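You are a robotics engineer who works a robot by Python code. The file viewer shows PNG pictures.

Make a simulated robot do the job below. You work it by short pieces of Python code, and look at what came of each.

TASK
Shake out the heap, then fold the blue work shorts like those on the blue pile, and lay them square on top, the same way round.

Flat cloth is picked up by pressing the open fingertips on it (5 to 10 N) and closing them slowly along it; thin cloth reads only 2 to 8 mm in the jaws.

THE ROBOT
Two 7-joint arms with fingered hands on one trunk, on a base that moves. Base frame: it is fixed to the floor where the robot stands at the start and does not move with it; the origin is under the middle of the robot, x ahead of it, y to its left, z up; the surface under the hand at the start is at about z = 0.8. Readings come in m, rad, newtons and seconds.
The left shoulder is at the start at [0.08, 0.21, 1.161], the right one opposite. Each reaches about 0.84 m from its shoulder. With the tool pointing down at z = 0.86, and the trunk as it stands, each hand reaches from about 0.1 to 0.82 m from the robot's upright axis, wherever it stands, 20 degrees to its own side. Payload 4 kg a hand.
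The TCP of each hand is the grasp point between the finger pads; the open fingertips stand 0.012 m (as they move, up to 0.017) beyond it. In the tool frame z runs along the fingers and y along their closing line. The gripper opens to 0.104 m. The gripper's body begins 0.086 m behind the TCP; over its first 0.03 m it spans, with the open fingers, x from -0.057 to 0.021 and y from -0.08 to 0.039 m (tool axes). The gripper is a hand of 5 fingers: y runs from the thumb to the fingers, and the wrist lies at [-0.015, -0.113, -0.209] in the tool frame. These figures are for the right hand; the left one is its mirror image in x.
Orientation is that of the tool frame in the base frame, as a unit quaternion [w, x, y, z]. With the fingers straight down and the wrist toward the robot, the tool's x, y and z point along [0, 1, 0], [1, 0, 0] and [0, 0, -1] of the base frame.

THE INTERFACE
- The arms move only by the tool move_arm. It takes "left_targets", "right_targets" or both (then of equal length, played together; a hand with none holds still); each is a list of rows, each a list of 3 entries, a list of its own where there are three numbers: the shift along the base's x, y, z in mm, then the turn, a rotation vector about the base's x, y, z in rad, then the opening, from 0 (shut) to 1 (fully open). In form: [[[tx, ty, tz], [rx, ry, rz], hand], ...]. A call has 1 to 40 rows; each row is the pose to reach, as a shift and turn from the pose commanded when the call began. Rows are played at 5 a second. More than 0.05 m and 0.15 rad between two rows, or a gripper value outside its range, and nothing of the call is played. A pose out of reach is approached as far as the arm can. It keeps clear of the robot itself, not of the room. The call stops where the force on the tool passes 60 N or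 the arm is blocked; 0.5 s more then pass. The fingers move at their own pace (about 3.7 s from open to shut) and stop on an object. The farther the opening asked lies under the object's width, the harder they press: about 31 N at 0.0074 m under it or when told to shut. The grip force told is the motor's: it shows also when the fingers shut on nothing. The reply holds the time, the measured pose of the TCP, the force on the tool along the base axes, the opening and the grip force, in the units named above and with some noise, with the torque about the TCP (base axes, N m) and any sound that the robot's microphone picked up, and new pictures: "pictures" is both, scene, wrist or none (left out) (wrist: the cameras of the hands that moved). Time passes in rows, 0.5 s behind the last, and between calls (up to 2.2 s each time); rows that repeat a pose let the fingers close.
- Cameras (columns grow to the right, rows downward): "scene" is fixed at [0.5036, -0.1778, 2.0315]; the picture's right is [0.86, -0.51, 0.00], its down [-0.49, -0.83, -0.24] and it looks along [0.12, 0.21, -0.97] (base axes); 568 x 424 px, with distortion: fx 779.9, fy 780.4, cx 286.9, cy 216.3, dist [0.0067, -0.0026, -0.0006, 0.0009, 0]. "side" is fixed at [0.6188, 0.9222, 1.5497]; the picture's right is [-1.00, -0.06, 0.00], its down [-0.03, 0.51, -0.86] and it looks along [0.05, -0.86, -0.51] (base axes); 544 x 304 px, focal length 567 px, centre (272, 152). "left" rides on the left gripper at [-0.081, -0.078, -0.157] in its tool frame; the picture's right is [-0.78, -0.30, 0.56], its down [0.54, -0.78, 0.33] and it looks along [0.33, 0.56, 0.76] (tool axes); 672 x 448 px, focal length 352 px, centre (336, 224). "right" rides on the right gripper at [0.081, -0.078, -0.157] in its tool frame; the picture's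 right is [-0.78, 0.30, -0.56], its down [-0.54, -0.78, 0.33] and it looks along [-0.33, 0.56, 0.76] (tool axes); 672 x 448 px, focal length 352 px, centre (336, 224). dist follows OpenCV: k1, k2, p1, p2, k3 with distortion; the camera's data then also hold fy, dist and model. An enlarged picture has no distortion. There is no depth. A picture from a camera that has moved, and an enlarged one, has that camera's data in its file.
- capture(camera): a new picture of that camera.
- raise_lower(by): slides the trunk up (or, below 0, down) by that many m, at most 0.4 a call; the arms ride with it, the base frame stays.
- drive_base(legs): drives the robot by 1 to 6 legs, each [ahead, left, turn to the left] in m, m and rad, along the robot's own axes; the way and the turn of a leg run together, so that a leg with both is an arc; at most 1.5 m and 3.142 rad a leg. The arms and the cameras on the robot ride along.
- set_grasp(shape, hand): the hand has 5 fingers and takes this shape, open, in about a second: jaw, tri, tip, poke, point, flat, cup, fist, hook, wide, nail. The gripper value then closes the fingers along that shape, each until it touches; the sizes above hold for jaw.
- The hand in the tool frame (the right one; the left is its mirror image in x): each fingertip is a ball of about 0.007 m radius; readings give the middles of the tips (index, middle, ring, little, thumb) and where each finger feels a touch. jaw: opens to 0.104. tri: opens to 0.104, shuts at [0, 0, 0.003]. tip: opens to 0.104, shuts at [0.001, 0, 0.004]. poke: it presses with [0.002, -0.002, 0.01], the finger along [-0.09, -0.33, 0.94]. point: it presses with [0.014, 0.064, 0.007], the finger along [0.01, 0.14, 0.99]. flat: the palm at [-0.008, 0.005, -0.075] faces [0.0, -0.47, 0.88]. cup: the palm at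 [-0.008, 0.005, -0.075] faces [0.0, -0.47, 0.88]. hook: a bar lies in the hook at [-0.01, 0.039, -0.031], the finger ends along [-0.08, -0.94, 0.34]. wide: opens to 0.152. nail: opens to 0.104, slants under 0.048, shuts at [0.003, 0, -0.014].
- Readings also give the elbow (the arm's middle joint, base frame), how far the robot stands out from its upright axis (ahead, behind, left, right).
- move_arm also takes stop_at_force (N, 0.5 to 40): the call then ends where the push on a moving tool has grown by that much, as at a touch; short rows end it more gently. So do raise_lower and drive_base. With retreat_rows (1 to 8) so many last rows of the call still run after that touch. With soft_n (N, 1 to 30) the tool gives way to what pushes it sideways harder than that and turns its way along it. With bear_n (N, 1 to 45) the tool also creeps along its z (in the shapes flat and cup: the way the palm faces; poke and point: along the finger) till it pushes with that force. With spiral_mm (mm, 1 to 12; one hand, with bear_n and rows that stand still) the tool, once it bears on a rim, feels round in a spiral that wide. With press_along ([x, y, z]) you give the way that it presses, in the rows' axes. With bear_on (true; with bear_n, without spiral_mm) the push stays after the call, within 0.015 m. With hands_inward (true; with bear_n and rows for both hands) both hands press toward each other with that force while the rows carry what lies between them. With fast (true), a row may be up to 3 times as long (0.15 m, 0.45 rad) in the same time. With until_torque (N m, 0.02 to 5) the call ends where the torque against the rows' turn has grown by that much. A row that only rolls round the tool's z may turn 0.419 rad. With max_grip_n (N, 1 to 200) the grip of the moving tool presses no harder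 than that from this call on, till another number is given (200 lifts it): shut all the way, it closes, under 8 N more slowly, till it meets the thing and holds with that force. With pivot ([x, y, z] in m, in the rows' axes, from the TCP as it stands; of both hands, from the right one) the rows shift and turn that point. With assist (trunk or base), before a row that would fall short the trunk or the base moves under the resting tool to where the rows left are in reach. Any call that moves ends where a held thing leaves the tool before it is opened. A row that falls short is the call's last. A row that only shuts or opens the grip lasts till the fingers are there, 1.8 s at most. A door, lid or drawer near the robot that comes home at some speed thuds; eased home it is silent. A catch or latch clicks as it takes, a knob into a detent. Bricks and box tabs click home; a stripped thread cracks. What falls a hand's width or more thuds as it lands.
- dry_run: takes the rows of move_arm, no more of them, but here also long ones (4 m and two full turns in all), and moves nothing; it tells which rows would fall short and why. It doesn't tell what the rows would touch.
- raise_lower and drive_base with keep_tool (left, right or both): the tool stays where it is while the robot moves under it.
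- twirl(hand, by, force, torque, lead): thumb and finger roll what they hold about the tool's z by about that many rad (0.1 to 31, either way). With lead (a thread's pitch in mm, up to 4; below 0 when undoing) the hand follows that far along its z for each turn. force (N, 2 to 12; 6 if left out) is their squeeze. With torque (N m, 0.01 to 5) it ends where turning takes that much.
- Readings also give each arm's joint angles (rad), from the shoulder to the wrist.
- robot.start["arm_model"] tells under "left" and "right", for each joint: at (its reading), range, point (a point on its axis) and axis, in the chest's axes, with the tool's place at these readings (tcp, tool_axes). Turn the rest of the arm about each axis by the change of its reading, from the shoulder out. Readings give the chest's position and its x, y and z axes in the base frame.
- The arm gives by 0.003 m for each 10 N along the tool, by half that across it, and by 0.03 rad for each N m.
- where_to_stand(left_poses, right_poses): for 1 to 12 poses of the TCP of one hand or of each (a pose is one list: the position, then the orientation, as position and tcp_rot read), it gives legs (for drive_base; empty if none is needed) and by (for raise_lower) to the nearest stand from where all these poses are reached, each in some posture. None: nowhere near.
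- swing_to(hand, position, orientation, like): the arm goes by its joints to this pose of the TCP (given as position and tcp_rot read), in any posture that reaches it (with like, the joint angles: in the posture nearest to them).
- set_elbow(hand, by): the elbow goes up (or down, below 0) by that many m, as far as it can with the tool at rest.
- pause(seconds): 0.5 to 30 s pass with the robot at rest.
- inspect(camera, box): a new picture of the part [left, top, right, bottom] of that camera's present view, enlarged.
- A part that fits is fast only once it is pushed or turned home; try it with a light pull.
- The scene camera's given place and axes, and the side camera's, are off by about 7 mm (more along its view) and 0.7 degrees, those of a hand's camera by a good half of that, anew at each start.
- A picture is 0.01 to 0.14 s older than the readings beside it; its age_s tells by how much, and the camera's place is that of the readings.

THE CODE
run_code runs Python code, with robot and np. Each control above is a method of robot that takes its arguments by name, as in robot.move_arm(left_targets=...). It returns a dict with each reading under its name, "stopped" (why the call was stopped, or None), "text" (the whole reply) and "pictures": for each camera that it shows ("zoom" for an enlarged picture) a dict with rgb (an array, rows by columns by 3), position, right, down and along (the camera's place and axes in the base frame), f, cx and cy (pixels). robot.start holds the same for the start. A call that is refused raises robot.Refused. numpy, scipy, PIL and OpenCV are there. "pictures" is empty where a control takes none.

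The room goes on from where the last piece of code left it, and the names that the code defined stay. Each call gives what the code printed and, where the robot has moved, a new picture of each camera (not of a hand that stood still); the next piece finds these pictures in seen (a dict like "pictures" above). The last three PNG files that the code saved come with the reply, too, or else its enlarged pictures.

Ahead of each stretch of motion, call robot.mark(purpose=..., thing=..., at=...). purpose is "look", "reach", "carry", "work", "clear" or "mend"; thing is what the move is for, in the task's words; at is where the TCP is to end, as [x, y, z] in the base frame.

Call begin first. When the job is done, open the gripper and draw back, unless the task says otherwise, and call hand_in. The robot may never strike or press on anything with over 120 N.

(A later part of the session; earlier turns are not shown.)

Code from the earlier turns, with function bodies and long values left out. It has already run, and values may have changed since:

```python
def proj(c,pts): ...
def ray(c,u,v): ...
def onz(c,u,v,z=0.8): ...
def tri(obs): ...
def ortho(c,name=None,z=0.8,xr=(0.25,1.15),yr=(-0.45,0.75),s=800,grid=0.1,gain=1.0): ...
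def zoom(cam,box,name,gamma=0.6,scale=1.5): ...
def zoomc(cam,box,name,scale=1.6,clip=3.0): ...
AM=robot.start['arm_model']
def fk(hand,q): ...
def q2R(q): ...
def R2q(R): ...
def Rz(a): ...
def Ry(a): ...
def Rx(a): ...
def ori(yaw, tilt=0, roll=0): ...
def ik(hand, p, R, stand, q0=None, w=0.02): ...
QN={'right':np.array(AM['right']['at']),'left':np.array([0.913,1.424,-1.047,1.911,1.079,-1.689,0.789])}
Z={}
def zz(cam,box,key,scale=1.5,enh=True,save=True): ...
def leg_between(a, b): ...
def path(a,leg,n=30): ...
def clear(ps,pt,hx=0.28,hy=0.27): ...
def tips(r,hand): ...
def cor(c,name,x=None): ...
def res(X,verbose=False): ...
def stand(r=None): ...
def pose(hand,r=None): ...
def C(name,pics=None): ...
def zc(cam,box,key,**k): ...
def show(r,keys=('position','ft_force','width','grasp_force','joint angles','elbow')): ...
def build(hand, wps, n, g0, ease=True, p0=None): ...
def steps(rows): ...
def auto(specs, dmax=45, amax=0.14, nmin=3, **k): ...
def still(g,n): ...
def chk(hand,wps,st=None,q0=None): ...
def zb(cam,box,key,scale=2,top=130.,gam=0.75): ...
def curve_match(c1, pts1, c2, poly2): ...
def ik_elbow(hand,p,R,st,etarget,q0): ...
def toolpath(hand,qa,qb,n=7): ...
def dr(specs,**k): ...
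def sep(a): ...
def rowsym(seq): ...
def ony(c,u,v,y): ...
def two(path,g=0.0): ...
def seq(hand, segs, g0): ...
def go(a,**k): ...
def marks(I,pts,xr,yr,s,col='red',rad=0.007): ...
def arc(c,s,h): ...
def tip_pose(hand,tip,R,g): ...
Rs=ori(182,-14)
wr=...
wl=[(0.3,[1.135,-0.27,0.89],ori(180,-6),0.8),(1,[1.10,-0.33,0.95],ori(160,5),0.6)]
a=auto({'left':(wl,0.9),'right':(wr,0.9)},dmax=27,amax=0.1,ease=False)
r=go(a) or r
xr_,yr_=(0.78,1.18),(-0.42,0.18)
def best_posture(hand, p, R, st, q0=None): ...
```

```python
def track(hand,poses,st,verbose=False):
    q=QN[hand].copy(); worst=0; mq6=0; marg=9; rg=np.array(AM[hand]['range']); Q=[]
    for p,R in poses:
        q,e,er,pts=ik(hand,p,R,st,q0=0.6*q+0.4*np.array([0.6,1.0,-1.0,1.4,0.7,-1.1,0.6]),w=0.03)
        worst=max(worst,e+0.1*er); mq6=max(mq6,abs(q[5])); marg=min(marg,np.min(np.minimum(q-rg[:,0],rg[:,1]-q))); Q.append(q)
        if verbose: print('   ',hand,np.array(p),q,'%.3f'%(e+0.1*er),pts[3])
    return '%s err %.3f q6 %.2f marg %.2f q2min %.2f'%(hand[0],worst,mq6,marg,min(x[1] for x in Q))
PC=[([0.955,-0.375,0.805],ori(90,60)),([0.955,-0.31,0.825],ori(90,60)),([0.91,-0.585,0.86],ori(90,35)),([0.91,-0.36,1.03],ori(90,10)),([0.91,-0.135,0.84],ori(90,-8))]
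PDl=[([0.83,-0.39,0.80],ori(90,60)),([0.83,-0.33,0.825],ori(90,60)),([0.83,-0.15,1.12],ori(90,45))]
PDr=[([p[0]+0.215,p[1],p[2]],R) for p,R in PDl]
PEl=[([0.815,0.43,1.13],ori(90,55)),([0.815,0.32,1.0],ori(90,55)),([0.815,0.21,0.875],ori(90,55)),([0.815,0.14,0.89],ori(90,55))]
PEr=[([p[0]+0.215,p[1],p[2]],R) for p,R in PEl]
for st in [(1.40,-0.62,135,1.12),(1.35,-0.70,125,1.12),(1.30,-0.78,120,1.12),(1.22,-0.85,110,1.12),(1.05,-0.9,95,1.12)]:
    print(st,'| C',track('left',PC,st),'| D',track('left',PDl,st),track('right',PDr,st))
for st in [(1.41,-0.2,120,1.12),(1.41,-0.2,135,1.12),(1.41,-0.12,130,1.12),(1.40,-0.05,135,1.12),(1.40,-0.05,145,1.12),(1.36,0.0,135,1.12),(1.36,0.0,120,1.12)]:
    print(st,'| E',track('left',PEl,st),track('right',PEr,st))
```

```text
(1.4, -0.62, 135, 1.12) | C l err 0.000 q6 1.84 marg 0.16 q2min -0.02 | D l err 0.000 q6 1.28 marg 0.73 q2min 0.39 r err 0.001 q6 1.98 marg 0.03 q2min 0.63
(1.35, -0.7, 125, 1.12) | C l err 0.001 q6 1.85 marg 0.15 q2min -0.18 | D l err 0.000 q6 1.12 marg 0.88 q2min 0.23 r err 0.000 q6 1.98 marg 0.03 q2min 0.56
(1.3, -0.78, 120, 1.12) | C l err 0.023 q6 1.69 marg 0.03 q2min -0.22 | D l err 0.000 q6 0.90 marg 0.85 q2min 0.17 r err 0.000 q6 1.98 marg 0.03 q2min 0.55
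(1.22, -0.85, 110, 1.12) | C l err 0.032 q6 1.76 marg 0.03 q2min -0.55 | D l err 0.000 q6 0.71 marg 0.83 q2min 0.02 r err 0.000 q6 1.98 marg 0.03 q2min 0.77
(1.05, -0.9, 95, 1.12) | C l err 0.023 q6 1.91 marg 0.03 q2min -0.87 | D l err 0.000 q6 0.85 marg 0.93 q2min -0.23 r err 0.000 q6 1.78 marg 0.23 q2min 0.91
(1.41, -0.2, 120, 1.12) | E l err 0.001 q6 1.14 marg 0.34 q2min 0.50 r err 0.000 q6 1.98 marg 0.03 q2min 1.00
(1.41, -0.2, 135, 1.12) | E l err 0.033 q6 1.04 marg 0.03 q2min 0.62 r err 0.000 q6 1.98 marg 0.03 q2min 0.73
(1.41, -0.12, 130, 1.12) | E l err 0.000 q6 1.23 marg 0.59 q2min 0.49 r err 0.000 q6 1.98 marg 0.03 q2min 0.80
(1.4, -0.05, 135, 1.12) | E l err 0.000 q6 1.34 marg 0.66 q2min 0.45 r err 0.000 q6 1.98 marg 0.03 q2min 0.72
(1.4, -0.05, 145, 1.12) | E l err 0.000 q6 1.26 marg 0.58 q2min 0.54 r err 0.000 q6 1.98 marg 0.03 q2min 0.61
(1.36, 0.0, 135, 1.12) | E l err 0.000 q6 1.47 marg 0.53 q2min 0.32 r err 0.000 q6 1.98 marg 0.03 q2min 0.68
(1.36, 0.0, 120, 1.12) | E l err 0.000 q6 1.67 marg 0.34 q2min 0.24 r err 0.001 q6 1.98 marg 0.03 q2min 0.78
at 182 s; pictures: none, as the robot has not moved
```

```python
rc=C('right')
for z in (0.2,0.25,0.3): print(z,[np.round(np.linalg.norm(onz(rc,*uv,z)[:2]-np.array(r['robot x, y, heading'][:2])),3) for uv in [(105,288),(205,322),(239,415),(0,322)]])
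def ori2(yaw,tilt,rx=0): return Rx(rx)@ori(yaw,tilt)
YR,YL=130,98
PC=[([0.96,-0.375,0.805],ori(92,60)),([0.96,-0.31,0.825],ori(92,60)),([0.91,-0.585,0.86],ori(90,30)),([0.91,-0.36,1.03],ori(90,10)),([0.91,-0.135,0.84],ori(90,-8))]
PDl=[([0.84,-0.39,0.80],ori(YL,60)),([0.84,-0.32,0.825],ori(YL,60)),([0.83,-0.15,1.12],ori2(YL,60,-20))]
PDr=[([1.09,-0.38,0.80],ori(YR,60)),([1.045,-0.32,0.825],ori(YR,60)),([1.035,-0.15,1.12],ori2(YR,60,-20))]
PEl=[([0.82,0.43,1.13],ori2(YL,60,-15)),([0.82,0.32,1.0],ori2(YL,60,-10)),([0.82,0.21,0.875],ori(YL,58)),([0.82,0.14,0.89],ori(YL,55))]
PEr=[([1.025,0.43,1.13],ori2(YR,60,-15)),([1.025,0.32,1.0],ori2(YR,60,-10)),([1.025,0.21,0.875],ori(YR,58)),([1.07,0.15,0.89],ori(YR,55))]
for st in [(1.46,-0.5,150,1.14),(1.44,-0.58,140,1.14),(1.42,-0.62,135,1.14),(1.40,-0.66,135,1.14)]:
    print(st,'| C',track('left',PC,st),'| D',track('left',PDl,st),track('right',PDr,st))
for st in [(1.45,-0.1,135,1.14),(1.45,-0.04,140,1.14),(1.42,-0.04,135,1.14),(1.42,0.0,140,1.14),(1.42,0.03,150,1.14)]:
    print(st,'| E',track('left',PEl,st),track('right',PEr,st))
track('left',PC,(1.44,-0.58,140,1.14),True);track('right',PDr,(1.44,-0.58,140,1.14),True);track('right',PEr,(1.43,-0.04,140,1.14),True);track('left',PEl,(1.43,-0.04,140,1.14),True)
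```

```text
0.2 [np.float64(0.264), np.float64(0.272), np.float64(0.274), np.float64(0.25)]
0.25 [np.float64(0.265), np.float64(0.27), np.float64(0.262), np.float64(0.247)]
0.3 [np.float64(0.266), np.float64(0.269), np.float64(0.251), np.float64(0.244)]
(1.46, -0.5, 150, 1.14) | C l err 0.000 q6 1.79 marg 0.22 q2min 0.22 | D l err 0.000 q6 1.37 marg 0.64 q2min 0.55 r err 0.000 q6 1.98 marg 0.03 q2min 0.42
(1.44, -0.58, 140, 1.14) | C l err 0.001 q6 1.78 marg 0.15 q2min 0.09 | D l err 0.000 q6 1.23 marg 0.78 q2min 0.40 r err 0.000 q6 1.98 marg 0.03 q2min 0.54
(1.42, -0.62, 135, 1.14) | C l err 0.001 q6 1.80 marg 0.11 q2min 0.01 | D l err 0.000 q6 1.15 marg 0.86 q2min 0.32 r err 0.000 q6 1.98 marg 0.03 q2min 0.63
(1.4, -0.66, 135, 1.14) | C l err 0.016 q6 1.74 marg 0.03 q2min 0.01 | D l err 0.000 q6 0.77 marg 0.69 q2min 0.84 r err 0.000 q6 1.98 marg 0.03 q2min 0.69
(1.45, -0.1, 135, 1.14) | E l err 0.000 q6 1.11 marg 0.46 q2min 0.50 r err 0.000 q6 1.88 marg 0.13 q2min 0.77
(1.45, -0.04, 140, 1.14) | E l err 0.000 q6 1.20 marg 0.66 q2min 0.51 r err 0.000 q6 1.98 marg 0.03 q2min 0.67
(1.42, -0.04, 135, 1.14) | E l err 0.000 q6 1.23 marg 0.78 q2min 0.38 r err 0.000 q6 1.98 marg 0.03 q2min 0.64
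(1.42, 0.0, 140, 1.14) | E l err 0.000 q6 1.28 marg 0.72 q2min 0.40 r err 0.000 q6 1.98 marg 0.03 q2min 0.51
(1.42, 0.03, 150, 1.14) | E l err 0.000 q6 1.27 marg 0.73 q2min 0.48 r err 0.000 q6 1.98 marg 0.03 q2min 0.38
    left [ 0.96  -0.375  0.805] [ 1.041  0.095 -0.671  1.333  1.813 -1.248 -1.783] 0.000 [ 1.237 -0.707  0.84 ]
    left [ 0.96  -0.31   0.825] [ 0.79   0.18  -0.661  1.323  1.89  -1.009 -1.77 ] 0.000 [ 1.208 -0.707  0.842]
    left [ 0.91  -0.585  0.86 ] [ 1.403  0.431 -0.582  1.573  1.461 -1.778 -1.263] 0.000 [ 1.168 -0.771  0.861]
    left [ 0.91 -0.36  1.03] [ 0.683  1.14  -0.692  1.538  1.272 -1.571 -0.347] 0.000 [ 0.979 -0.701  1.001]
    left [ 0.91  -0.135  0.84 ] [-0.169  1.374 -0.809  0.183  1.092 -1.085 -0.655] 0.001 [ 1.046 -0.479  1.069]
    right [ 1.09 -0.38  0.8 ] [-0.295  0.539 -1.671  1.259 -0.997 -1.977  1.866] 0.000 [ 1.38  -0.291  0.885]
    right [ 1.045 -0.32   0.825] [-0.116  0.675 -1.742  1.307 -0.905 -1.848  1.862] 0.000 [ 1.367 -0.249  0.909]
    right [ 1.035 -0.15   1.12 ] [ 0.278  1.18  -1.063  1.866 -0.157 -1.654  1.229] 0.000 [ 1.377 -0.134  1.018]
    right [1.025 0.43  1.13 ] [ 0.442  1.32  -1.213  1.836 -0.057 -1.531  1.33 ] 0.000 [1.402 0.44  1.06 ]
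    right [1.025 0.32  1.   ] [ 0.232  0.995 -1.544  1.833 -0.566 -1.727  1.52 ] 0.000 [1.371 0.383 0.977]
    right [1.025 0.21  0.875] [-0.151  0.791 -1.704  1.44  -0.795 -1.905  1.74 ] 0.000 [1.332 0.299 0.932]
    right [1.07 0.15 0.89] [-0.314  0.598 -1.488  1.551 -1.023 -1.977  1.525] 0.000 [1.358 0.251 0.892]
    left [0.82 0.43 1.13] [ 0.21   1.347 -0.642  0.813  1.403 -0.714 -0.674] 0.000 [ 0.975 -0.027  1.059]
    left [0.82 0.32 1.  ] [ 0.467  0.837 -0.559  1.198  1.51  -0.752 -0.999] 0.000 [ 1.027 -0.114  0.927]
    left [0.82  0.21  0.875] [ 0.605  0.481 -0.341  1.126  1.816 -1.032 -1.605] 0.000 [ 1.113 -0.147  0.866]
    left [0.82 0.14 0.89] [ 0.801  0.446 -0.36   1.27   1.711 -1.187 -1.455] 0.000 [ 1.124 -0.17   0.861]
at 182 s; pictures: none, as the robot has not moved
```

```python
def armgeo(hand,p,R,st,sw=35):
    # geometric posture: elbow swivelled sw degrees below the outward horizontal
    sg=1 if hand=='left' else -1
    Cm=Rz(st[2]); S=Cm@np.array([0.077,0.21*sg,0])+[st[0],st[1],st[3]]
    Wp=np.array(p)+R@np.array([0.015*sg,-0.113,-0.209]); d=Wp-S; L=np.linalg.norm(d); n=d/L
    out=np.cross([0,0,1.],n)*sg; hz=np.linalg.norm(out); out/=hz; dn=np.cross(out,n); dn=dn if dn[2]<0 else -dn
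    rad=np.sqrt(max(0.3**2-(L/2)**2,0)); E=(S+Wp)/2+rad*(out*np.cos(np.radians(sw))+dn*np.sin(np.radians(sw)))
    f=(Wp-E)/np.linalg.norm(Wp-E); ax=R@np.array([0,0.605,0.796])
    e=Cm.T@(E-S); q1=np.arctan2(sg*e[1],e[0])
    return L,np.arccos(f@ax),q1,E[2],L*hz
def cost(hand,poses,st):
    c=0
    for p,R in poses:
        L,b,q1,ez_,hz=armgeo(hand,p,R,st)
        c=max(c,(L-0.56)/0.03,(b-1.5)/0.3,(q1-1.5)/0.3,(0.95-ez_)/0.05,(0.30-hz)/0.1)
    return c
def search(sets,xs,ys,hs,zs,top=6):
    res_=[]
    for x in xs:
        for y in ys:
            dleg=np.hypot(x-1.10,y+0.30) if not(x<1.1) else abs(y+0.30)
            if dleg<0.345: continue
            for h in hs:
                for z in zs:
                    st=(x,y,h,z); cs=[cost(hd,ps,st) for hd,ps in sets]; res_.append((max(cs),st,np.round(cs,2)))
    res_.sort(key=lambda t:t[0])
    for t in res_[:top]: print('%.2f'%t[0],np.round(t[1],2),t[2])
YR,YL=135,95
PC=[([0.96,-0.375,0.805],ori(92,55)),([0.96,-0.31,0.825],ori(92,55)),([0.91,-0.55,0.92],ori(90,25)),([0.91,-0.36,1.03],ori(90,5)),([0.91,-0.135,0.84],ori(90,-10))]
PDl=[([0.84,-0.39,0.80],ori(YL,55)),([0.84,-0.32,0.825],ori(YL,55)),([0.83,-0.2,1.10],ori2(YL,55,-15))]
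PDr=[([1.07,-0.39,0.80],ori(YR,55)),([1.045,-0.32,0.825],ori(YR,55)),([1.035,-0.2,1.10],ori2(YR,55,-15))]
PEl=[([0.82,0.43,1.13],ori2(YL,55,-10)),([0.82,0.32,1.0],ori2(YL,55,-10)),([0.82,0.21,0.875],ori(YL,55)),([0.82,0.14,0.89],ori(YL,55))]
PEr=[([1.025,0.43,1.13],ori2(YR,55,-10)),([1.025,0.32,1.0],ori2(YR,55,-10)),([1.025,0.21,0.875],ori(YR,55)),([1.07,0.15,0.89],ori(YR,55))]
hs=range(90,171,10); zs=(1.10,1.16,1.22)
print('C'); search([('left',PC)],np.arange(1.1,1.6,0.04),np.arange(-0.9,-0.3,0.04),hs,zs)
print('C+D'); search([('left',PC),('left',PDl),('right',PDr)],np.arange(1.1,1.6,0.04),np.arange(-0.9,-0.3,0.04),hs,zs)
print('E'); search([('left',PEl),('right',PEr)],np.arange(1.3,1.6,0.03),np.arange(-0.4,0.2,0.04),hs,zs)
```

```text
C
0.11 [  1.46  -0.38 160.     1.22] [0.11]
0.33 [  1.5   -0.38 150.     1.22] [0.33]
0.40 [  1.46  -0.34 160.     1.22] [0.4]
0.42 [  1.46  -0.34 170.     1.16] [0.42]
0.48 [  1.5   -0.34 160.     1.22] [0.48]
0.49 [  1.5   -0.38 150.     1.16] [0.49]
C+D
1.18 [  1.54  -0.5  130.     1.16] [1.18 0.98 0.53]
1.19 [  1.5   -0.5  140.     1.16] [0.74 0.27 1.19]
1.23 [  1.5   -0.46 140.     1.16] [0.9  0.36 1.23]
1.23 [  1.46  -0.54 140.     1.22] [1.23 0.53 1.18]
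1.28 [  1.58  -0.46 130.     1.1 ] [1.28 1.25 1.05]
1.28 [  1.54  -0.46 130.     1.16] [1.28 1.14 1.12]
E
0.15 [  1.48  -0.12 120.     1.22] [0.15 0.  ]
0.17 [  1.51  -0.04 120.     1.22] [0.16 0.17]
0.18 [  1.51  -0.08 120.     1.16] [0.18 0.13]
0.23 [  1.48  -0.12 120.     1.16] [0.23 0.14]
0.27 [  1.54  -0.   120.     1.16] [0.24 0.27]
0.30 [  1.48  -0.08 120.     1.22] [0.3  0.18]
at 182 s; pictures: none, as the robot has not moved
```

```python
for YR in (145,160):
    YL=95
    PDl=[([0.85,-0.39,0.80],ori(YL,58)),([0.85,-0.32,0.825],ori(YL,58)),([0.85,-0.2,1.10],ori2(YL,58,-15))]
    PDr=[([1.07,-0.39,0.80],ori(YR,58)),([1.055,-0.32,0.825],ori(YR,58)),([1.055,-0.2,1.10],ori2(YR,58,-15))]
    PEl=[([0.82,0.43,1.13],ori2(YL,58,-10)),([0.82,0.32,1.0],ori2(YL,58,-10)),([0.82,0.21,0.875],ori(YL,58)),([0.82,0.14,0.89],ori(YL,58))]
    PEr=[([1.025,0.43,1.13],ori2(YR,58,-10)),([1.025,0.32,1.0],ori2(YR,58,-10)),([1.025,0.21,0.875],ori(YR,58)),([1.08,0.16,0.89],ori(YR,58))]
    hs=range(110,166,5); zs=(1.16,1.21)
    print(YR,'C+D'); search([('left',PC),('left',PDl),('right',PDr)],np.arange(1.36,1.62,0.03),np.arange(-0.75,-0.3,0.03),hs,zs,4)
    print('D'); search([('left',PDl),('right',PDr)],np.arange(1.2,1.62,0.04),np.arange(-0.95,-0.4,0.04),hs,zs,4)
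    print('E'); search([('left',PEl),('right',PEr)],np.arange(1.36,1.6,0.03),np.arange(-0.3,0.2,0.04),hs,zs,4)
```

```text
145 C+D
0.78 [  1.51  -0.48 140.     1.16] [0.71 0.55 0.78]
0.83 [  1.51  -0.45 140.     1.16] [0.81 0.64 0.83]
0.93 [  1.51  -0.42 140.     1.16] [0.89 0.78 0.93]
0.97 [  1.48  -0.51 140.     1.16] [0.93 0.31 0.97]
D
0.00 [  1.2   -0.95 110.     1.21] [0 0]
0.00 [  1.28  -0.91 110.     1.21] [0 0]
0.00 [  1.32  -0.87 110.     1.21] [0 0]
0.00 [  1.36  -0.87 110.     1.21] [0 0]
E
0.00 [  1.48  -0.06 125.     1.21] [0 0]
0.03 [  1.45  -0.1  125.     1.21] [0.03 0.01]
0.12 [  1.48  -0.1  120.     1.21] [0.12 0.  ]
0.13 [  1.54  -0.02 120.     1.16] [0.13 0.05]
160 C+D
0.70 [  1.48  -0.45 145.     1.16] [0.7  0.2  0.69]
0.71 [  1.51  -0.48 140.     1.16] [0.71 0.55 0.67]
0.71 [  1.48  -0.48 145.     1.16] [0.6  0.22 0.71]
0.78 [  1.45  -0.51 145.     1.16] [0.78 0.43 0.73]
D
0.00 [  1.2   -0.91 110.     1.21] [0 0]
0.00 [  1.2   -0.91 115.     1.21] [0 0]
0.00 [  1.24  -0.91 110.     1.21] [0 0]
0.00 [  1.24  -0.91 115.     1.21] [0 0]
E
0.00 [  1.48  -0.06 125.     1.21] [0 0]
0.00 [  1.48   0.02 130.     1.21] [0. 0.]
0.04 [  1.48   0.02 135.     1.21] [0.   0.04]
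0.05 [  1.48  -0.02 130.     1.21] [0.   0.05]
at 182 s; pictures: none, as the robot has not moved
```

```python
robot.mark(purpose='reach',thing='waistband of the blue work shorts',at=[0.96,-0.31,0.825])
p,R=pose('right')
a=auto({'right':([(1,[1.15,0.13,0.95],ori(188,10),0.55)],1.0)},dmax=35)
r=go(a) or r
cur=r['robot x, y, heading']; cur=[cur[0],cur[1],cur[2]%(2*np.pi)]
l=leg_between(cur,[1.495,-0.47,np.radians(143)]); ps=path(cur,l); print(l,np.linalg.norm(ps[:,:2]-[1.10,-0.30],axis=1).min())
r=robot.drive_base(legs=[l]); show(r); print(r['robot x, y, heading'])
```

```text
right_targets 4 rows, max step [34.763  0.127]
t 183.6 stopped None chest [1.5033, 0.0919, 1.1536]
left position=[1.099, -0.3294, 0.9499] ft_force=[-0.5, 0.6, 0.4] width=0.0611 grasp_force=0.0 joint angles=[1.587, 1.489, -1.518, 1.759, 1.759, -0.941, -0.393] elbow=[1.518, -0.418, 1.128]
right position=[1.1496, 0.1303, 0.95] ft_force=[0.7, -3.6, -1.8] width=0.0503 grasp_force=0.0 joint angles=[0.478, 1.614, -1.693, 2.463, 0.747, -1.787, 1.941] elbow=[1.123, 0.411, 1.169]
  | right joints allow a turn about the tool's z of: [0.873, -0.524]
[-0.13610848703607298, 0.5610512037329253, -0.7803644768276947] 0.4300290687848904
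t 187.1 stopped None chest [1.4972, -0.4653, 1.1536]
left position=[0.9139, -0.4854, 0.9504] ft_force=[0.2, 0.9, 0.9] width=0.0611 grasp_force=0.0 joint angles=[1.588, 1.489, -1.518, 1.761, 1.759, -0.941, -0.393] elbow=[1.152, -0.842, 1.128]
right position=[1.2704, -0.1909, 0.9493] ft_force=[-1.1, -1.3, -0.7] width=0.0562 grasp_force=0.0 joint angles=[0.478, 1.613, -1.696, 2.463, 0.745, -1.785, 1.941] elbow=[1.447, 0.027, 1.169]
[1.5024, -0.468, 2.498]
at 187 s; pictures: scene, right, left, side
```

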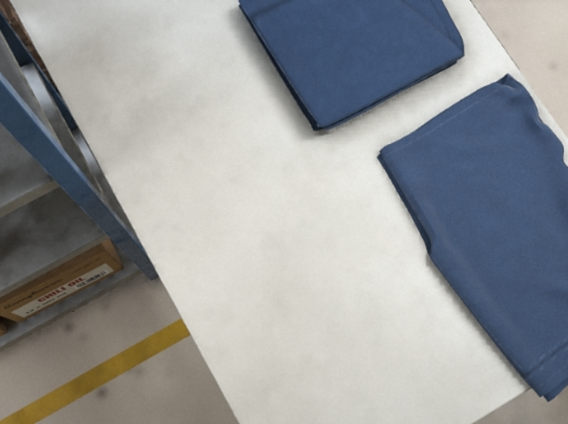

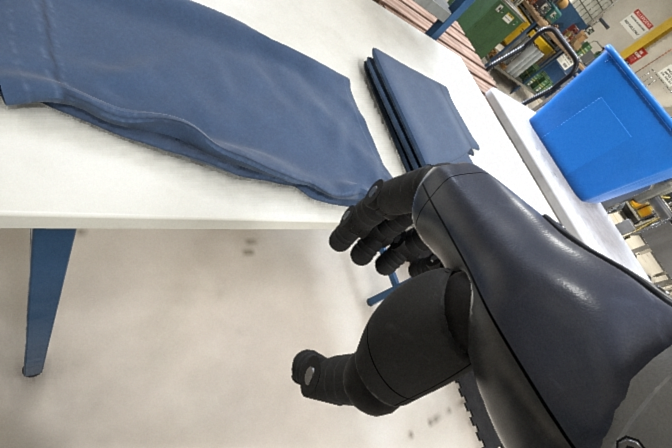

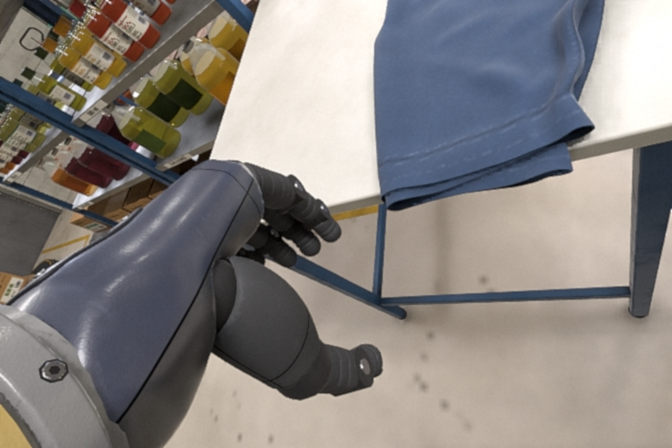

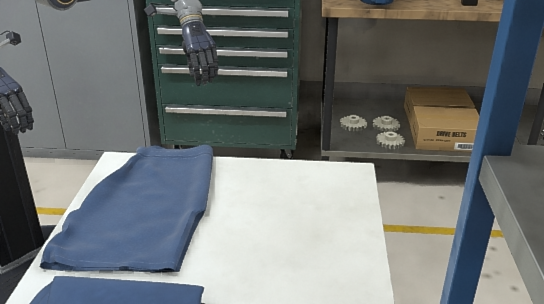

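```python
c=zb('left',[360,80,620,240],'l22',scale=2,top=190)
lc=C('left'); l21=Z['l21']; rc=C('right')
print('bottom corner',tri([(lc,572,171),(l21,565,720),(rc,6,105)]),'top corner',tri([(lc,594,128),(l21,727,660)]))
print('table edge',onz(lc,600,141,0.8),onz(lc,375,194,0.8),onz(lc,665,127,0.8))
print('table underside',ony(lc,620,151,-0.325))
```

```text
bottom corner (array([ 1.029, -0.342,  0.791]), [0.0030999226808032425, 0.015539407792510328, 0.017644964416865822]) top corner (array([ 1.049, -0.322,  0.809]), [0.0012781905565466473, 0.0012781905565466057])
table edge [ 1.051 -0.328  0.8  ] [ 0.837 -0.326  0.8  ] [ 1.09 -0.33  0.8 ]
table underside [ 1.064 -0.325  0.773]
at 187 s; pictures: l22.png
```

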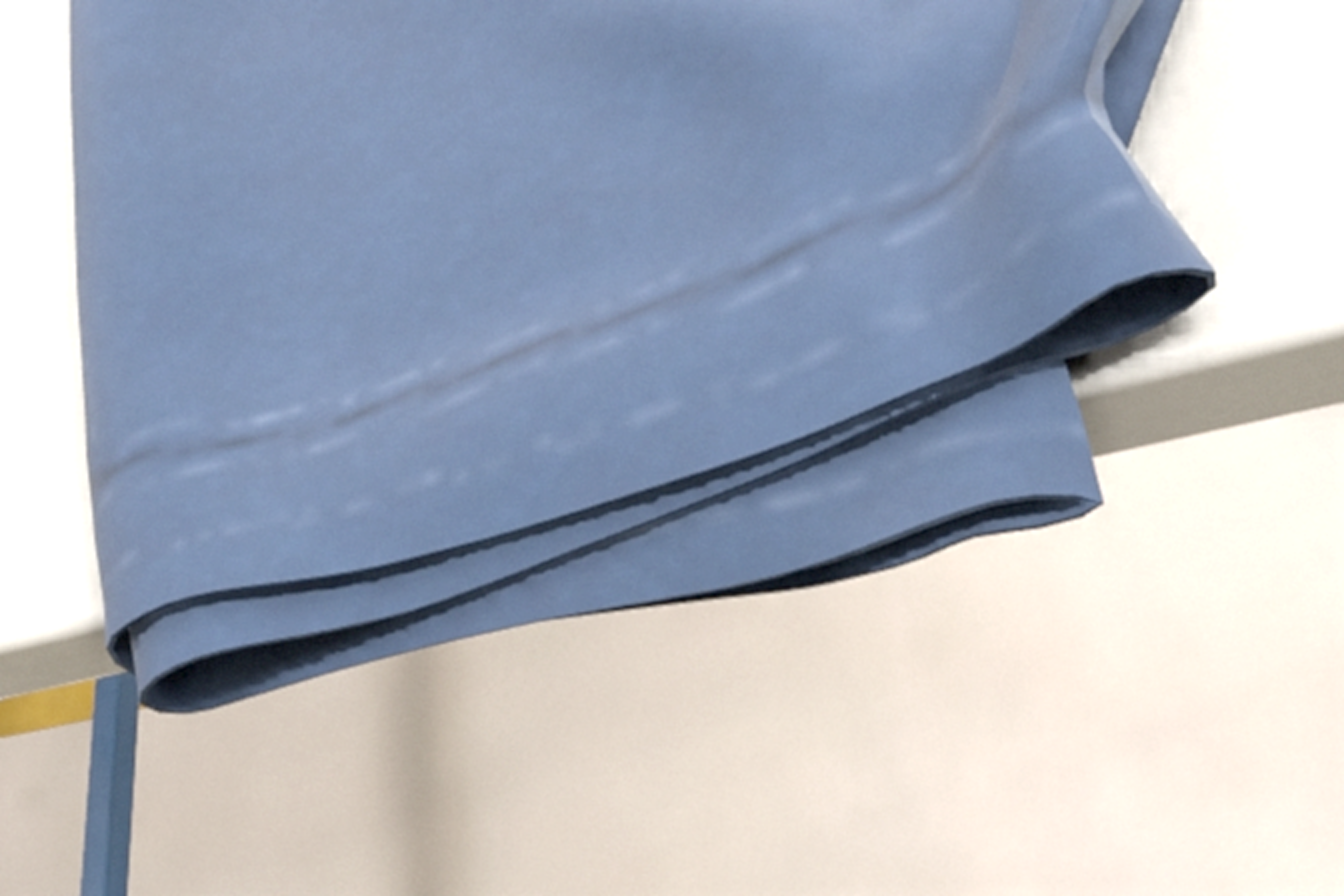

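```python
c=Z['l22']
for nm,pts,z in (('top',[(300,580),(550,522),(700,475),(850,420),(1000,358)],0.812),('2nd',[(300,640),(550,560),(700,505),(850,443)],0.806),('3rd',[(300,680),(550,617),(700,592),(850,548),(1000,500)],0.801),('4th',[(700,598),(850,572),(1000,533)],0.795)):
    print(nm,[tuple(np.round(onz(c,*p,z)[:2],3).tolist()) for p in pts])
print('table',[onz(c,*p,0.8) for p in [(0,650),(1130,392),(1340,338)]], 'under',ony(c,1130,447,-0.325))
print(r['left_fingertips'])
```

```text
top [(0.897, -0.337), (0.946, -0.337), (0.972, -0.335), (0.997, -0.331), (1.02, -0.327)]
2nd [(0.894, -0.347), (0.944, -0.342), (0.971, -0.337), (0.996, -0.332)]
3rd [(0.892, -0.353), (0.942, -0.351), (0.968, -0.352), (0.993, -0.35), (1.016, -0.347)]
4th [(0.967, -0.35), (0.992, -0.351), (1.014, -0.349)]
table [array([ 0.817, -0.327,  0.8  ]), array([ 1.036, -0.331,  0.8  ]), array([ 1.063, -0.331,  0.8  ])] under [ 1.035 -0.325  0.774]
[[-0.0059, 0.0385, 0.0037], [0.0118, 0.0384, 0.0038], [0.0284, 0.0389, -0.0002], [0.0416, 0.0407, -0.0115], [-0.0005, -0.0392, 0.0031]]
at 187 s; pictures: none, as the robot has not moved
```

```python
def th_pose(tip,R,g): return (np.array(tip)-R@np.array([0,-(0.008+0.052*g),0.003]),R,g)
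Rw=ori(92,55); G=0.5; xg=0.958
w_in=[(0.55,*th_pose([0.945,-0.43,0.80],ori(98,42),G)),(1,*th_pose([xg,-0.365,0.776],Rw,G))]
w_sc=[(0.25,*th_pose([xg,-0.342,0.780],Rw,G)),(0.55,*th_pose([xg,-0.339,0.804],Rw,G)),(0.75,*th_pose([xg,-0.328,0.811],Rw,G)),(1,*th_pose([xg,-0.313,0.811],Rw,G))]
rows=seq('left',[('move',w_in,11),('move',w_sc,9)],0.6); print(steps(rows))
ext=seq('left',[('move',w_in,8),('move',w_sc,3),('move',[(0.5,[0.935,-0.43,0.86],ori(91,48),0),(1,[0.91,-0.56,0.89],ori(90,38),0)],9),('move',[(0.3,[0.91,-0.47,1.0],ori(90,20),0),(0.55,[0.91,-0.33,1.03],ori(90,5),0),(0.8,[0.91,-0.19,0.95],ori(90,-6),0),(1,[0.91,-0.135,0.84],ori(90,-10),0)],20)],0.6)
print(robot.dry_run(left_targets=ext)['text'])
chk('left',w_in+w_sc)
```

```text
(np.float64(29.448940862414293), np.float64(0.13686676101222894))
every row is in reach
left fingertips at the last pose, as now bent (base frame): [[0.916, -0.099, 0.829], [0.899, -0.099, 0.829], [0.882, -0.098, 0.833], [0.868, -0.094, 0.844], [0.91, -0.175, 0.843]]
left [ 0.942 -0.407  0.825] q [ 1.673  0.642 -1.479  1.402  2.033 -1.059 -1.552] err 0.000 0.000 elbow [ 1.234 -0.75   0.912] wrist [ 0.958 -0.631  0.905]
left [ 0.957 -0.348  0.806] q [ 1.432  0.519 -1.347  1.152  2.239 -1.178 -1.86 ] err 0.000 0.000 elbow [ 1.221 -0.704  0.891] wrist [ 0.951 -0.585  0.833]
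left [ 0.957 -0.325  0.81 ] q [ 1.367  0.517 -1.334  1.163  2.246 -1.117 -1.854] err 0.000 0.000 elbow [ 1.214 -0.697  0.891] wrist [ 0.951 -0.562  0.837]
left [ 0.957 -0.322  0.834] q [ 1.39   0.536 -1.348  1.245  2.229 -1.081 -1.779] err 0.000 0.000 elbow [ 1.212 -0.703  0.893] wrist [ 0.951 -0.559  0.861]
left [ 0.957 -0.311  0.841] q [ 1.36   0.542 -1.344  1.264  2.229 -1.045 -1.761] err 0.000 0.000 elbow [ 1.208 -0.701  0.894] wrist [ 0.951 -0.548  0.868]
left [ 0.957 -0.296  0.841] q [ 1.308  0.543 -1.33   1.256  2.237 -1.008 -1.766] err 0.000 0.000 elbow [ 1.202 -0.696  0.894] wrist [ 0.951 -0.533  0.868]
at 187 s; pictures: scene, side
```

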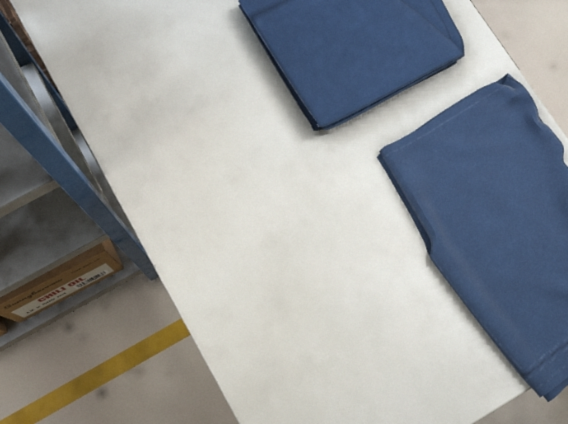

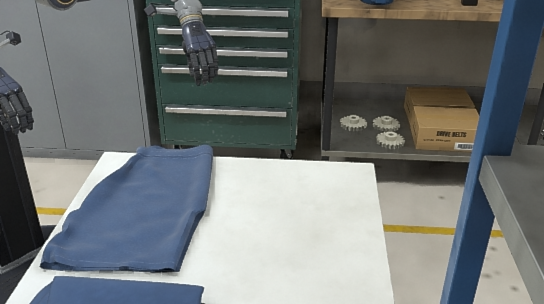

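```python
r=go({'left_targets':rows}) or r
print(tips(r,'left'))
zb('left',[220,150,520,420],'l23',scale=1.8,top=170)
```

```text
left_targets 20 rows, max step [29.449  0.137]
t 191.4 stopped None chest [1.4969, -0.4661, 1.1533]
left position=[0.9572, -0.2973, 0.8404] ft_force=[-3.0, 0.0, -2.3] width=0.0522 grasp_force=0.1 joint angles=[1.318, 0.559, -1.358, 1.264, 2.262, -0.998, -1.77] elbow=[1.201, -0.701, 0.897]
right position=[1.27, -0.1923, 0.9495] ft_force=[-0.7, -0.4, -2.4] width=0.0562 grasp_force=0.1 joint angles=[0.476, 1.613, -1.693, 2.461, 0.749, -1.789, 1.941] elbow=[1.446, 0.027, 1.169]
  | left joints allow a turn about the tool's z of: [1.92, -1.571]
[[ 0.962 -0.274  0.865]
 [ 0.945 -0.275  0.865]
 [ 0.929 -0.279  0.868]
 [ 0.915 -0.288  0.875]
 [ 0.958 -0.315  0.811]]
at 192 s; pictures: scene, left, side, l23.png
```

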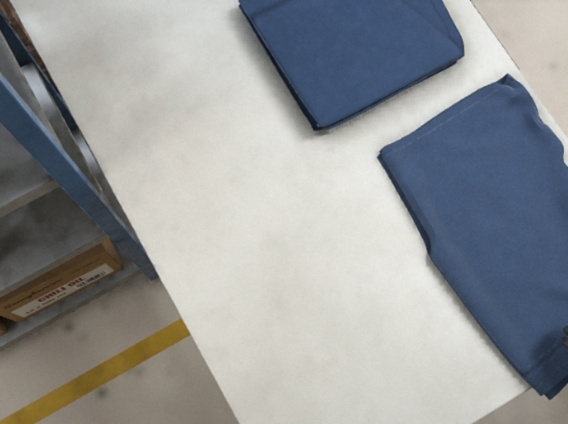

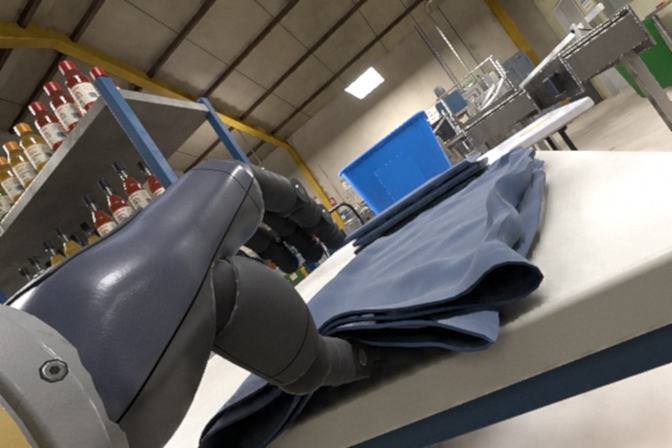

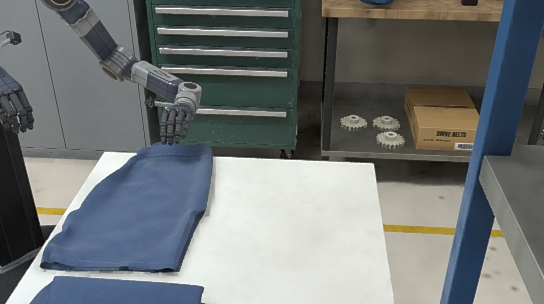

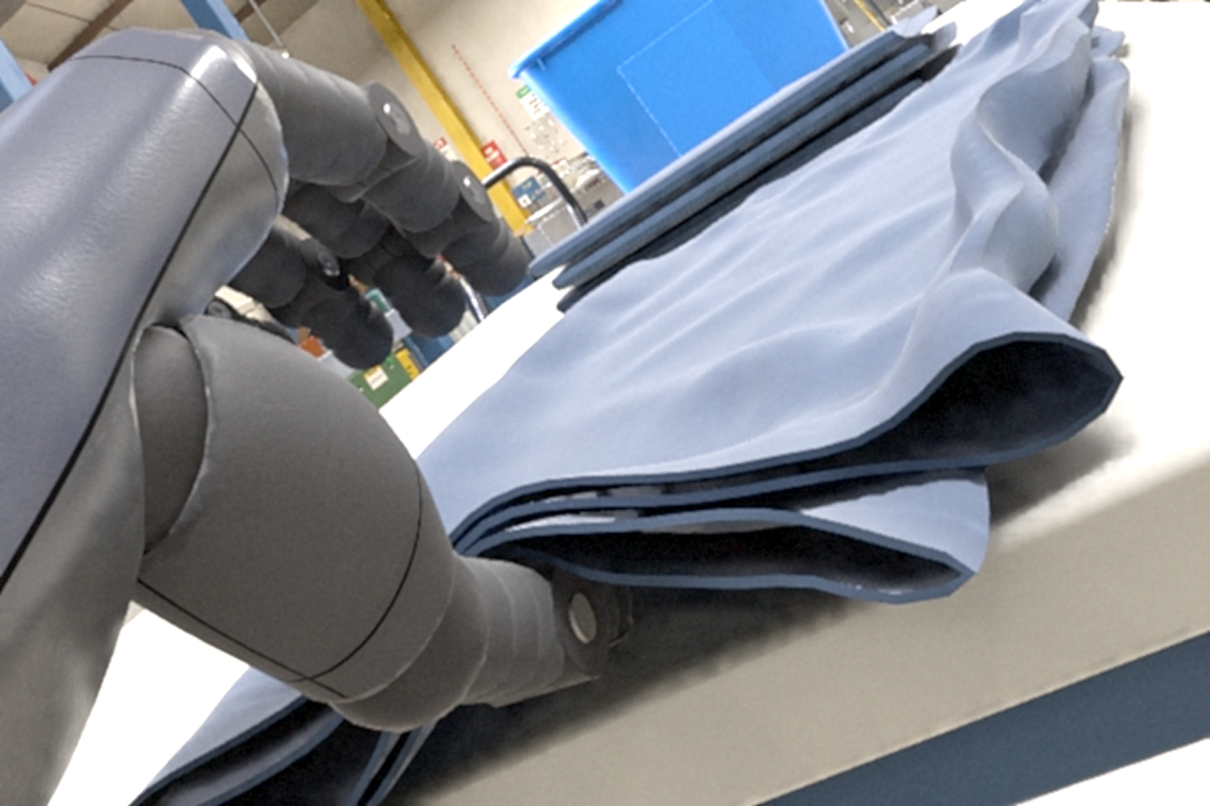

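```python
robot.mark(purpose='work',thing='fold the waist of the blue work shorts over the legs',at=[0.92,-0.135,0.84])
r=robot.move_arm(left_targets=still(0,2)); show(r)
zb('left',[220,150,520,420],'l23',scale=1.5,top=170)
if r['left_width']>0.001:
    a=auto({'left':([(0.45,[0.94,-0.40,0.862],ori(91,50),0),(1,[0.92,-0.515,0.915],ori(90,40),0)],0)},dmax=22)
    r=go(a) or r
    ortho(cor(robot.capture(camera='scene')['pictures']['scene'],'scene'),'o1.png',z=0.81,xr=(0.75,1.18),yr=(-0.45,0.0),s=2000,grid=0.05,gain=1.3)
    zb('side',[60,90,280,230],'d24',scale=2.6,top=200)
```

```text
t 194.3 stopped None chest [1.4969, -0.4662, 1.1533]
left position=[0.9573, -0.2976, 0.8404] ft_force=[-3.2, 0.0, -2.2] width=0.0 grasp_force=31.3 joint angles=[1.318, 0.557, -1.358, 1.265, 2.262, -1.0, -1.772] elbow=[1.201, -0.701, 0.897]
right position=[1.27, -0.1923, 0.9496] ft_force=[-0.9, -0.4, -2.1] width=0.0562 grasp_force=0.1 joint angles=[0.476, 1.613, -1.693, 2.463, 0.749, -1.789, 1.941] elbow=[1.446, 0.027, 1.168]
  | left_mean force: [-3.17, 0.05, -2.37]
  | right_mean force: [-0.72, -0.4, -2.26]
  | left joints allow a turn about the tool's z of: [1.92, -1.571]
at 194 s; pictures: scene, left, side, l23.png
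```

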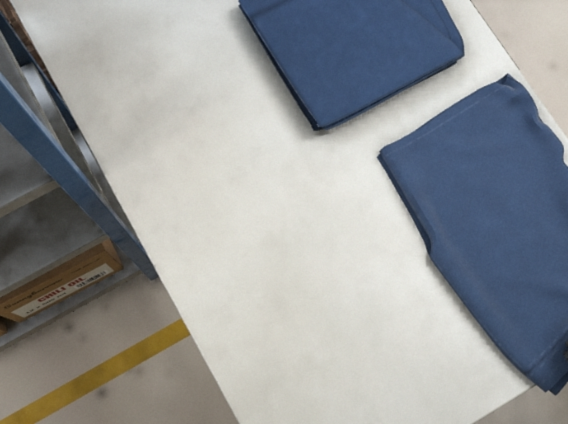

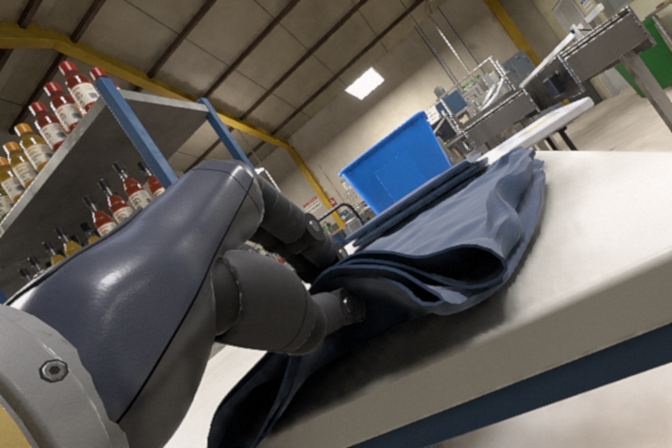

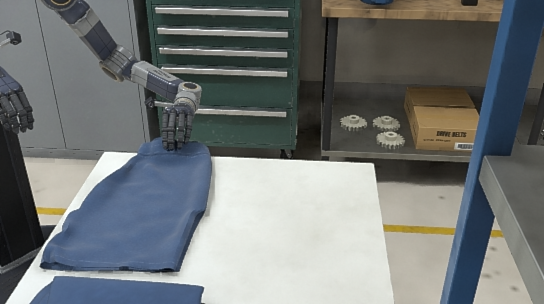

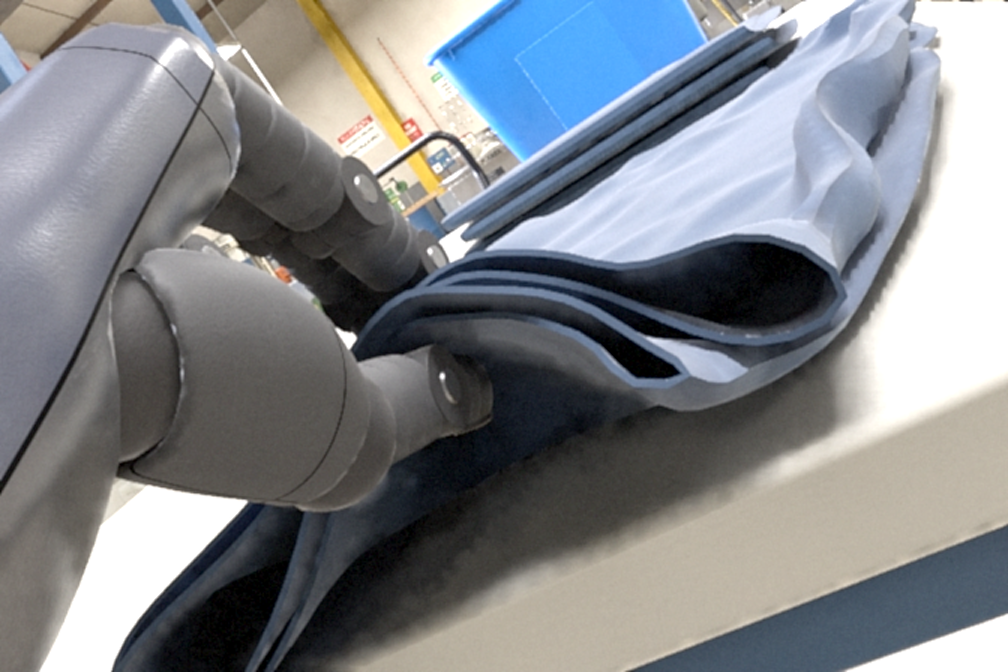

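```python
a=auto({'left':([(0.45,[0.94,-0.40,0.862],ori(91,50),0),(1,[0.92,-0.515,0.915],ori(90,40),0)],0)},dmax=22)
r=go(a) or r
ortho(cor(robot.capture(camera='scene')['pictures']['scene'],'scene'),'o1.png',z=0.81,xr=(0.75,1.18),yr=(-0.45,0.0),s=2000,grid=0.05,gain=1.3)
zb('side',[60,90,280,230],'d24',scale=2.6,top=200)
```

```text
left_targets 14 rows, max step [20.681  0.026]
t 197.7 stopped None chest [1.4967, -0.4668, 1.1532]
left position=[0.9195, -0.5153, 0.9152] ft_force=[-2.0, 2.0, -2.6] width=0.0 grasp_force=31.1 joint angles=[1.665, 0.991, -1.354, 1.293, 2.293, -1.386, -1.51] elbow=[1.198, -0.811, 0.985]
right position=[1.2697, -0.1927, 0.9495] ft_force=[-0.4, -0.4, -2.0] width=0.0562 grasp_force=0.0 joint angles=[0.476, 1.613, -1.693, 2.461, 0.749, -1.787, 1.941] elbow=[1.446, 0.027, 1.168]
  | left joints allow a turn about the tool's z of: [1.745, -4.014]
at 198 s; pictures: scene, left, side, o1.png, d24.png
```

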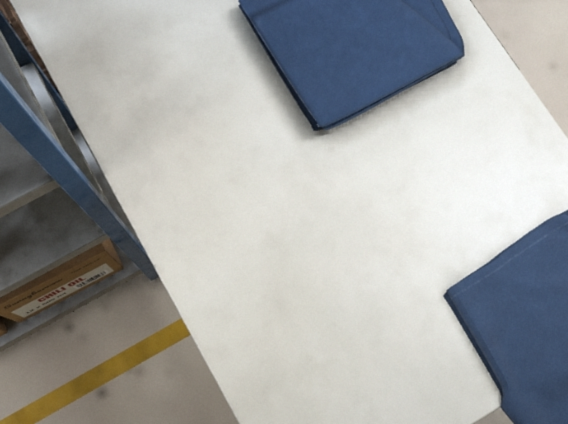

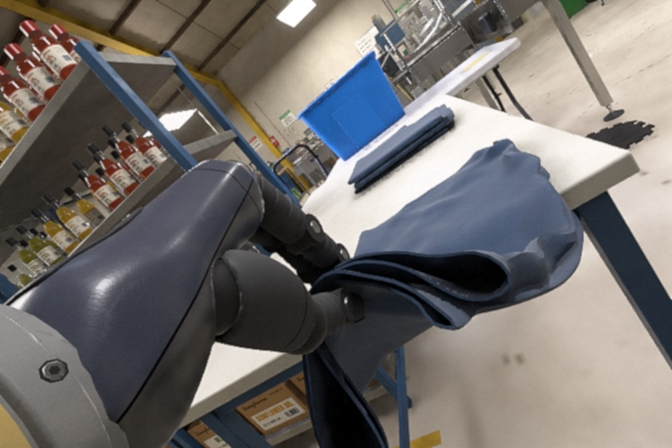

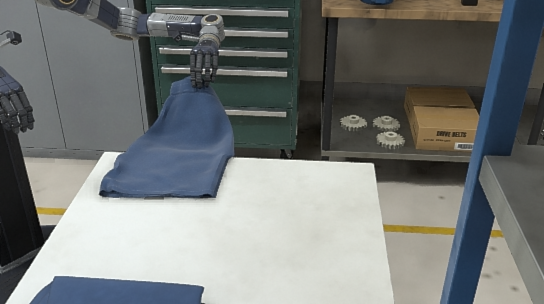

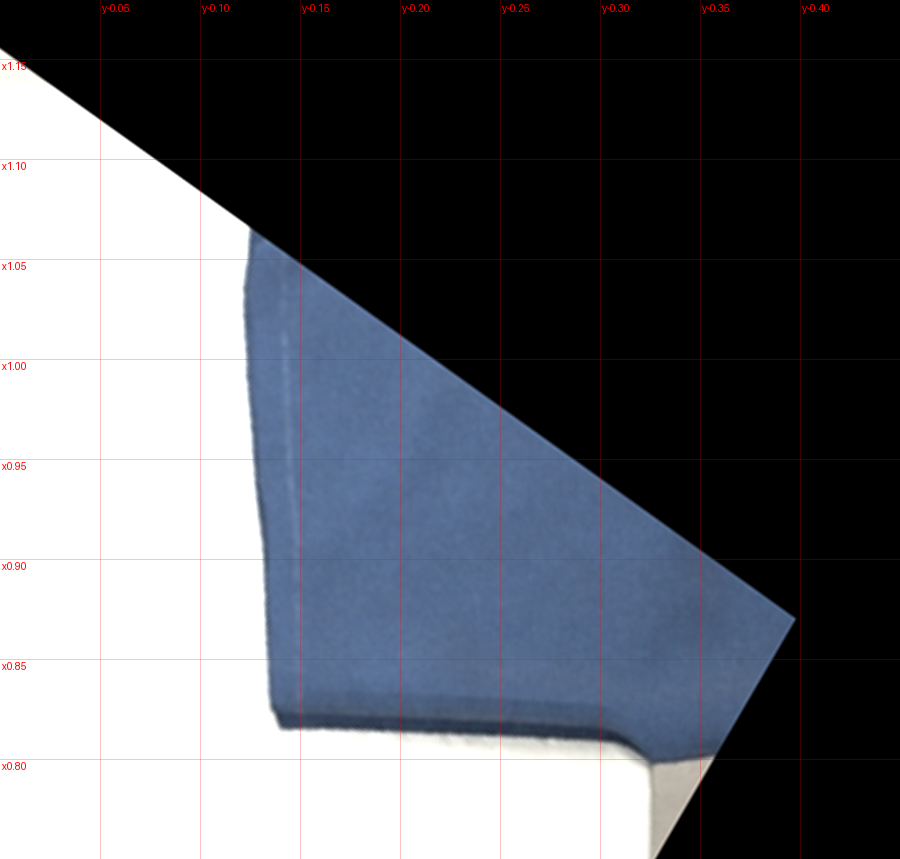

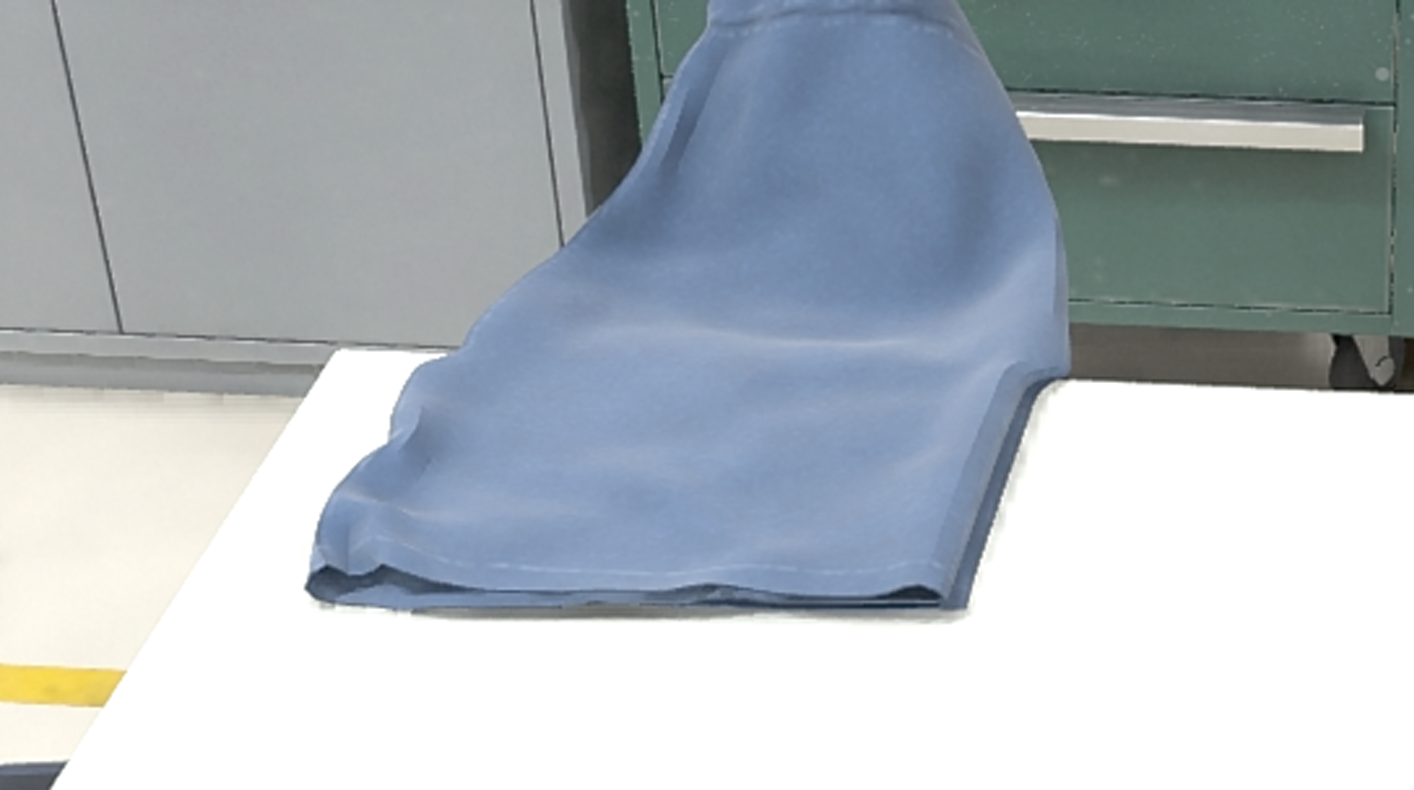

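```python
print(pose('left'),pose('right'),stand())
c1=robot.capture(camera='scene'); c2=robot.capture(camera='side'); c3=robot.capture(camera='left'); c4=robot.capture(camera='right')
from PIL import Image
print(c1.keys())
for n,c in [('scene',c1),('side',c2),('right',c4)]:
    Image.fromarray(c['pictures'][n]['rgb']).save(n+'_now.png')
```

```text
(array([ 0.919, -0.515,  0.915]), array([[-1.   ,  0.001, -0.002],
       [-0.001,  0.766,  0.643],
       [ 0.002,  0.643, -0.766]])) (array([ 1.27 , -0.193,  0.95 ]), array([[-0.593, -0.793, -0.135],
       [-0.805,  0.585,  0.099],
       [ 0.   ,  0.168, -0.986]])) (1.4967, -0.4668, np.float64(143.12485722367967), 1.1532)
dict_keys(['stopped', 'text', 'taken', 'pictures'])
at 198 s; pictures: scene_now.png, side_now.png, right_now.png
```

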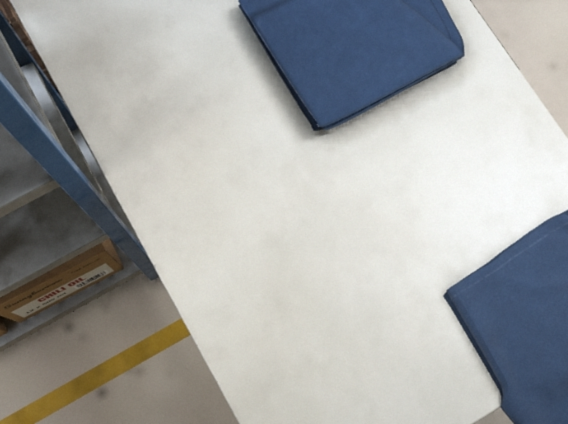

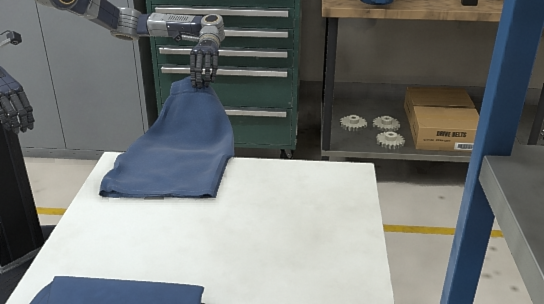

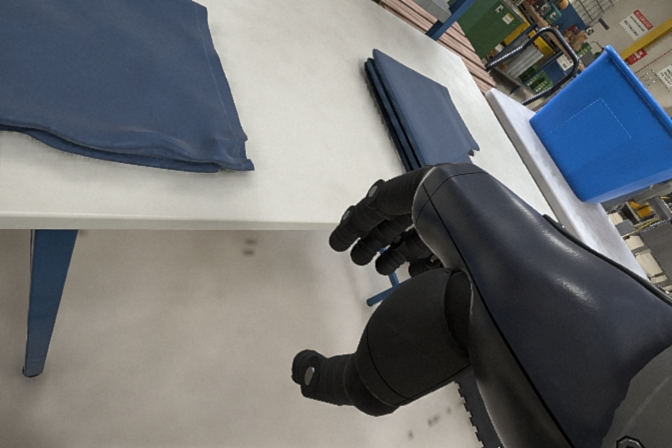

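```python
Image.fromarray(c3['pictures']['left']['rgb']).save('left_now.png')
zb('side',[60,20,300,220],'s_a')
zb('side',[0,230,240,304],'s_b')
```

```text
at 198 s; pictures: left_now.png, s_a.png, s_b.png
```

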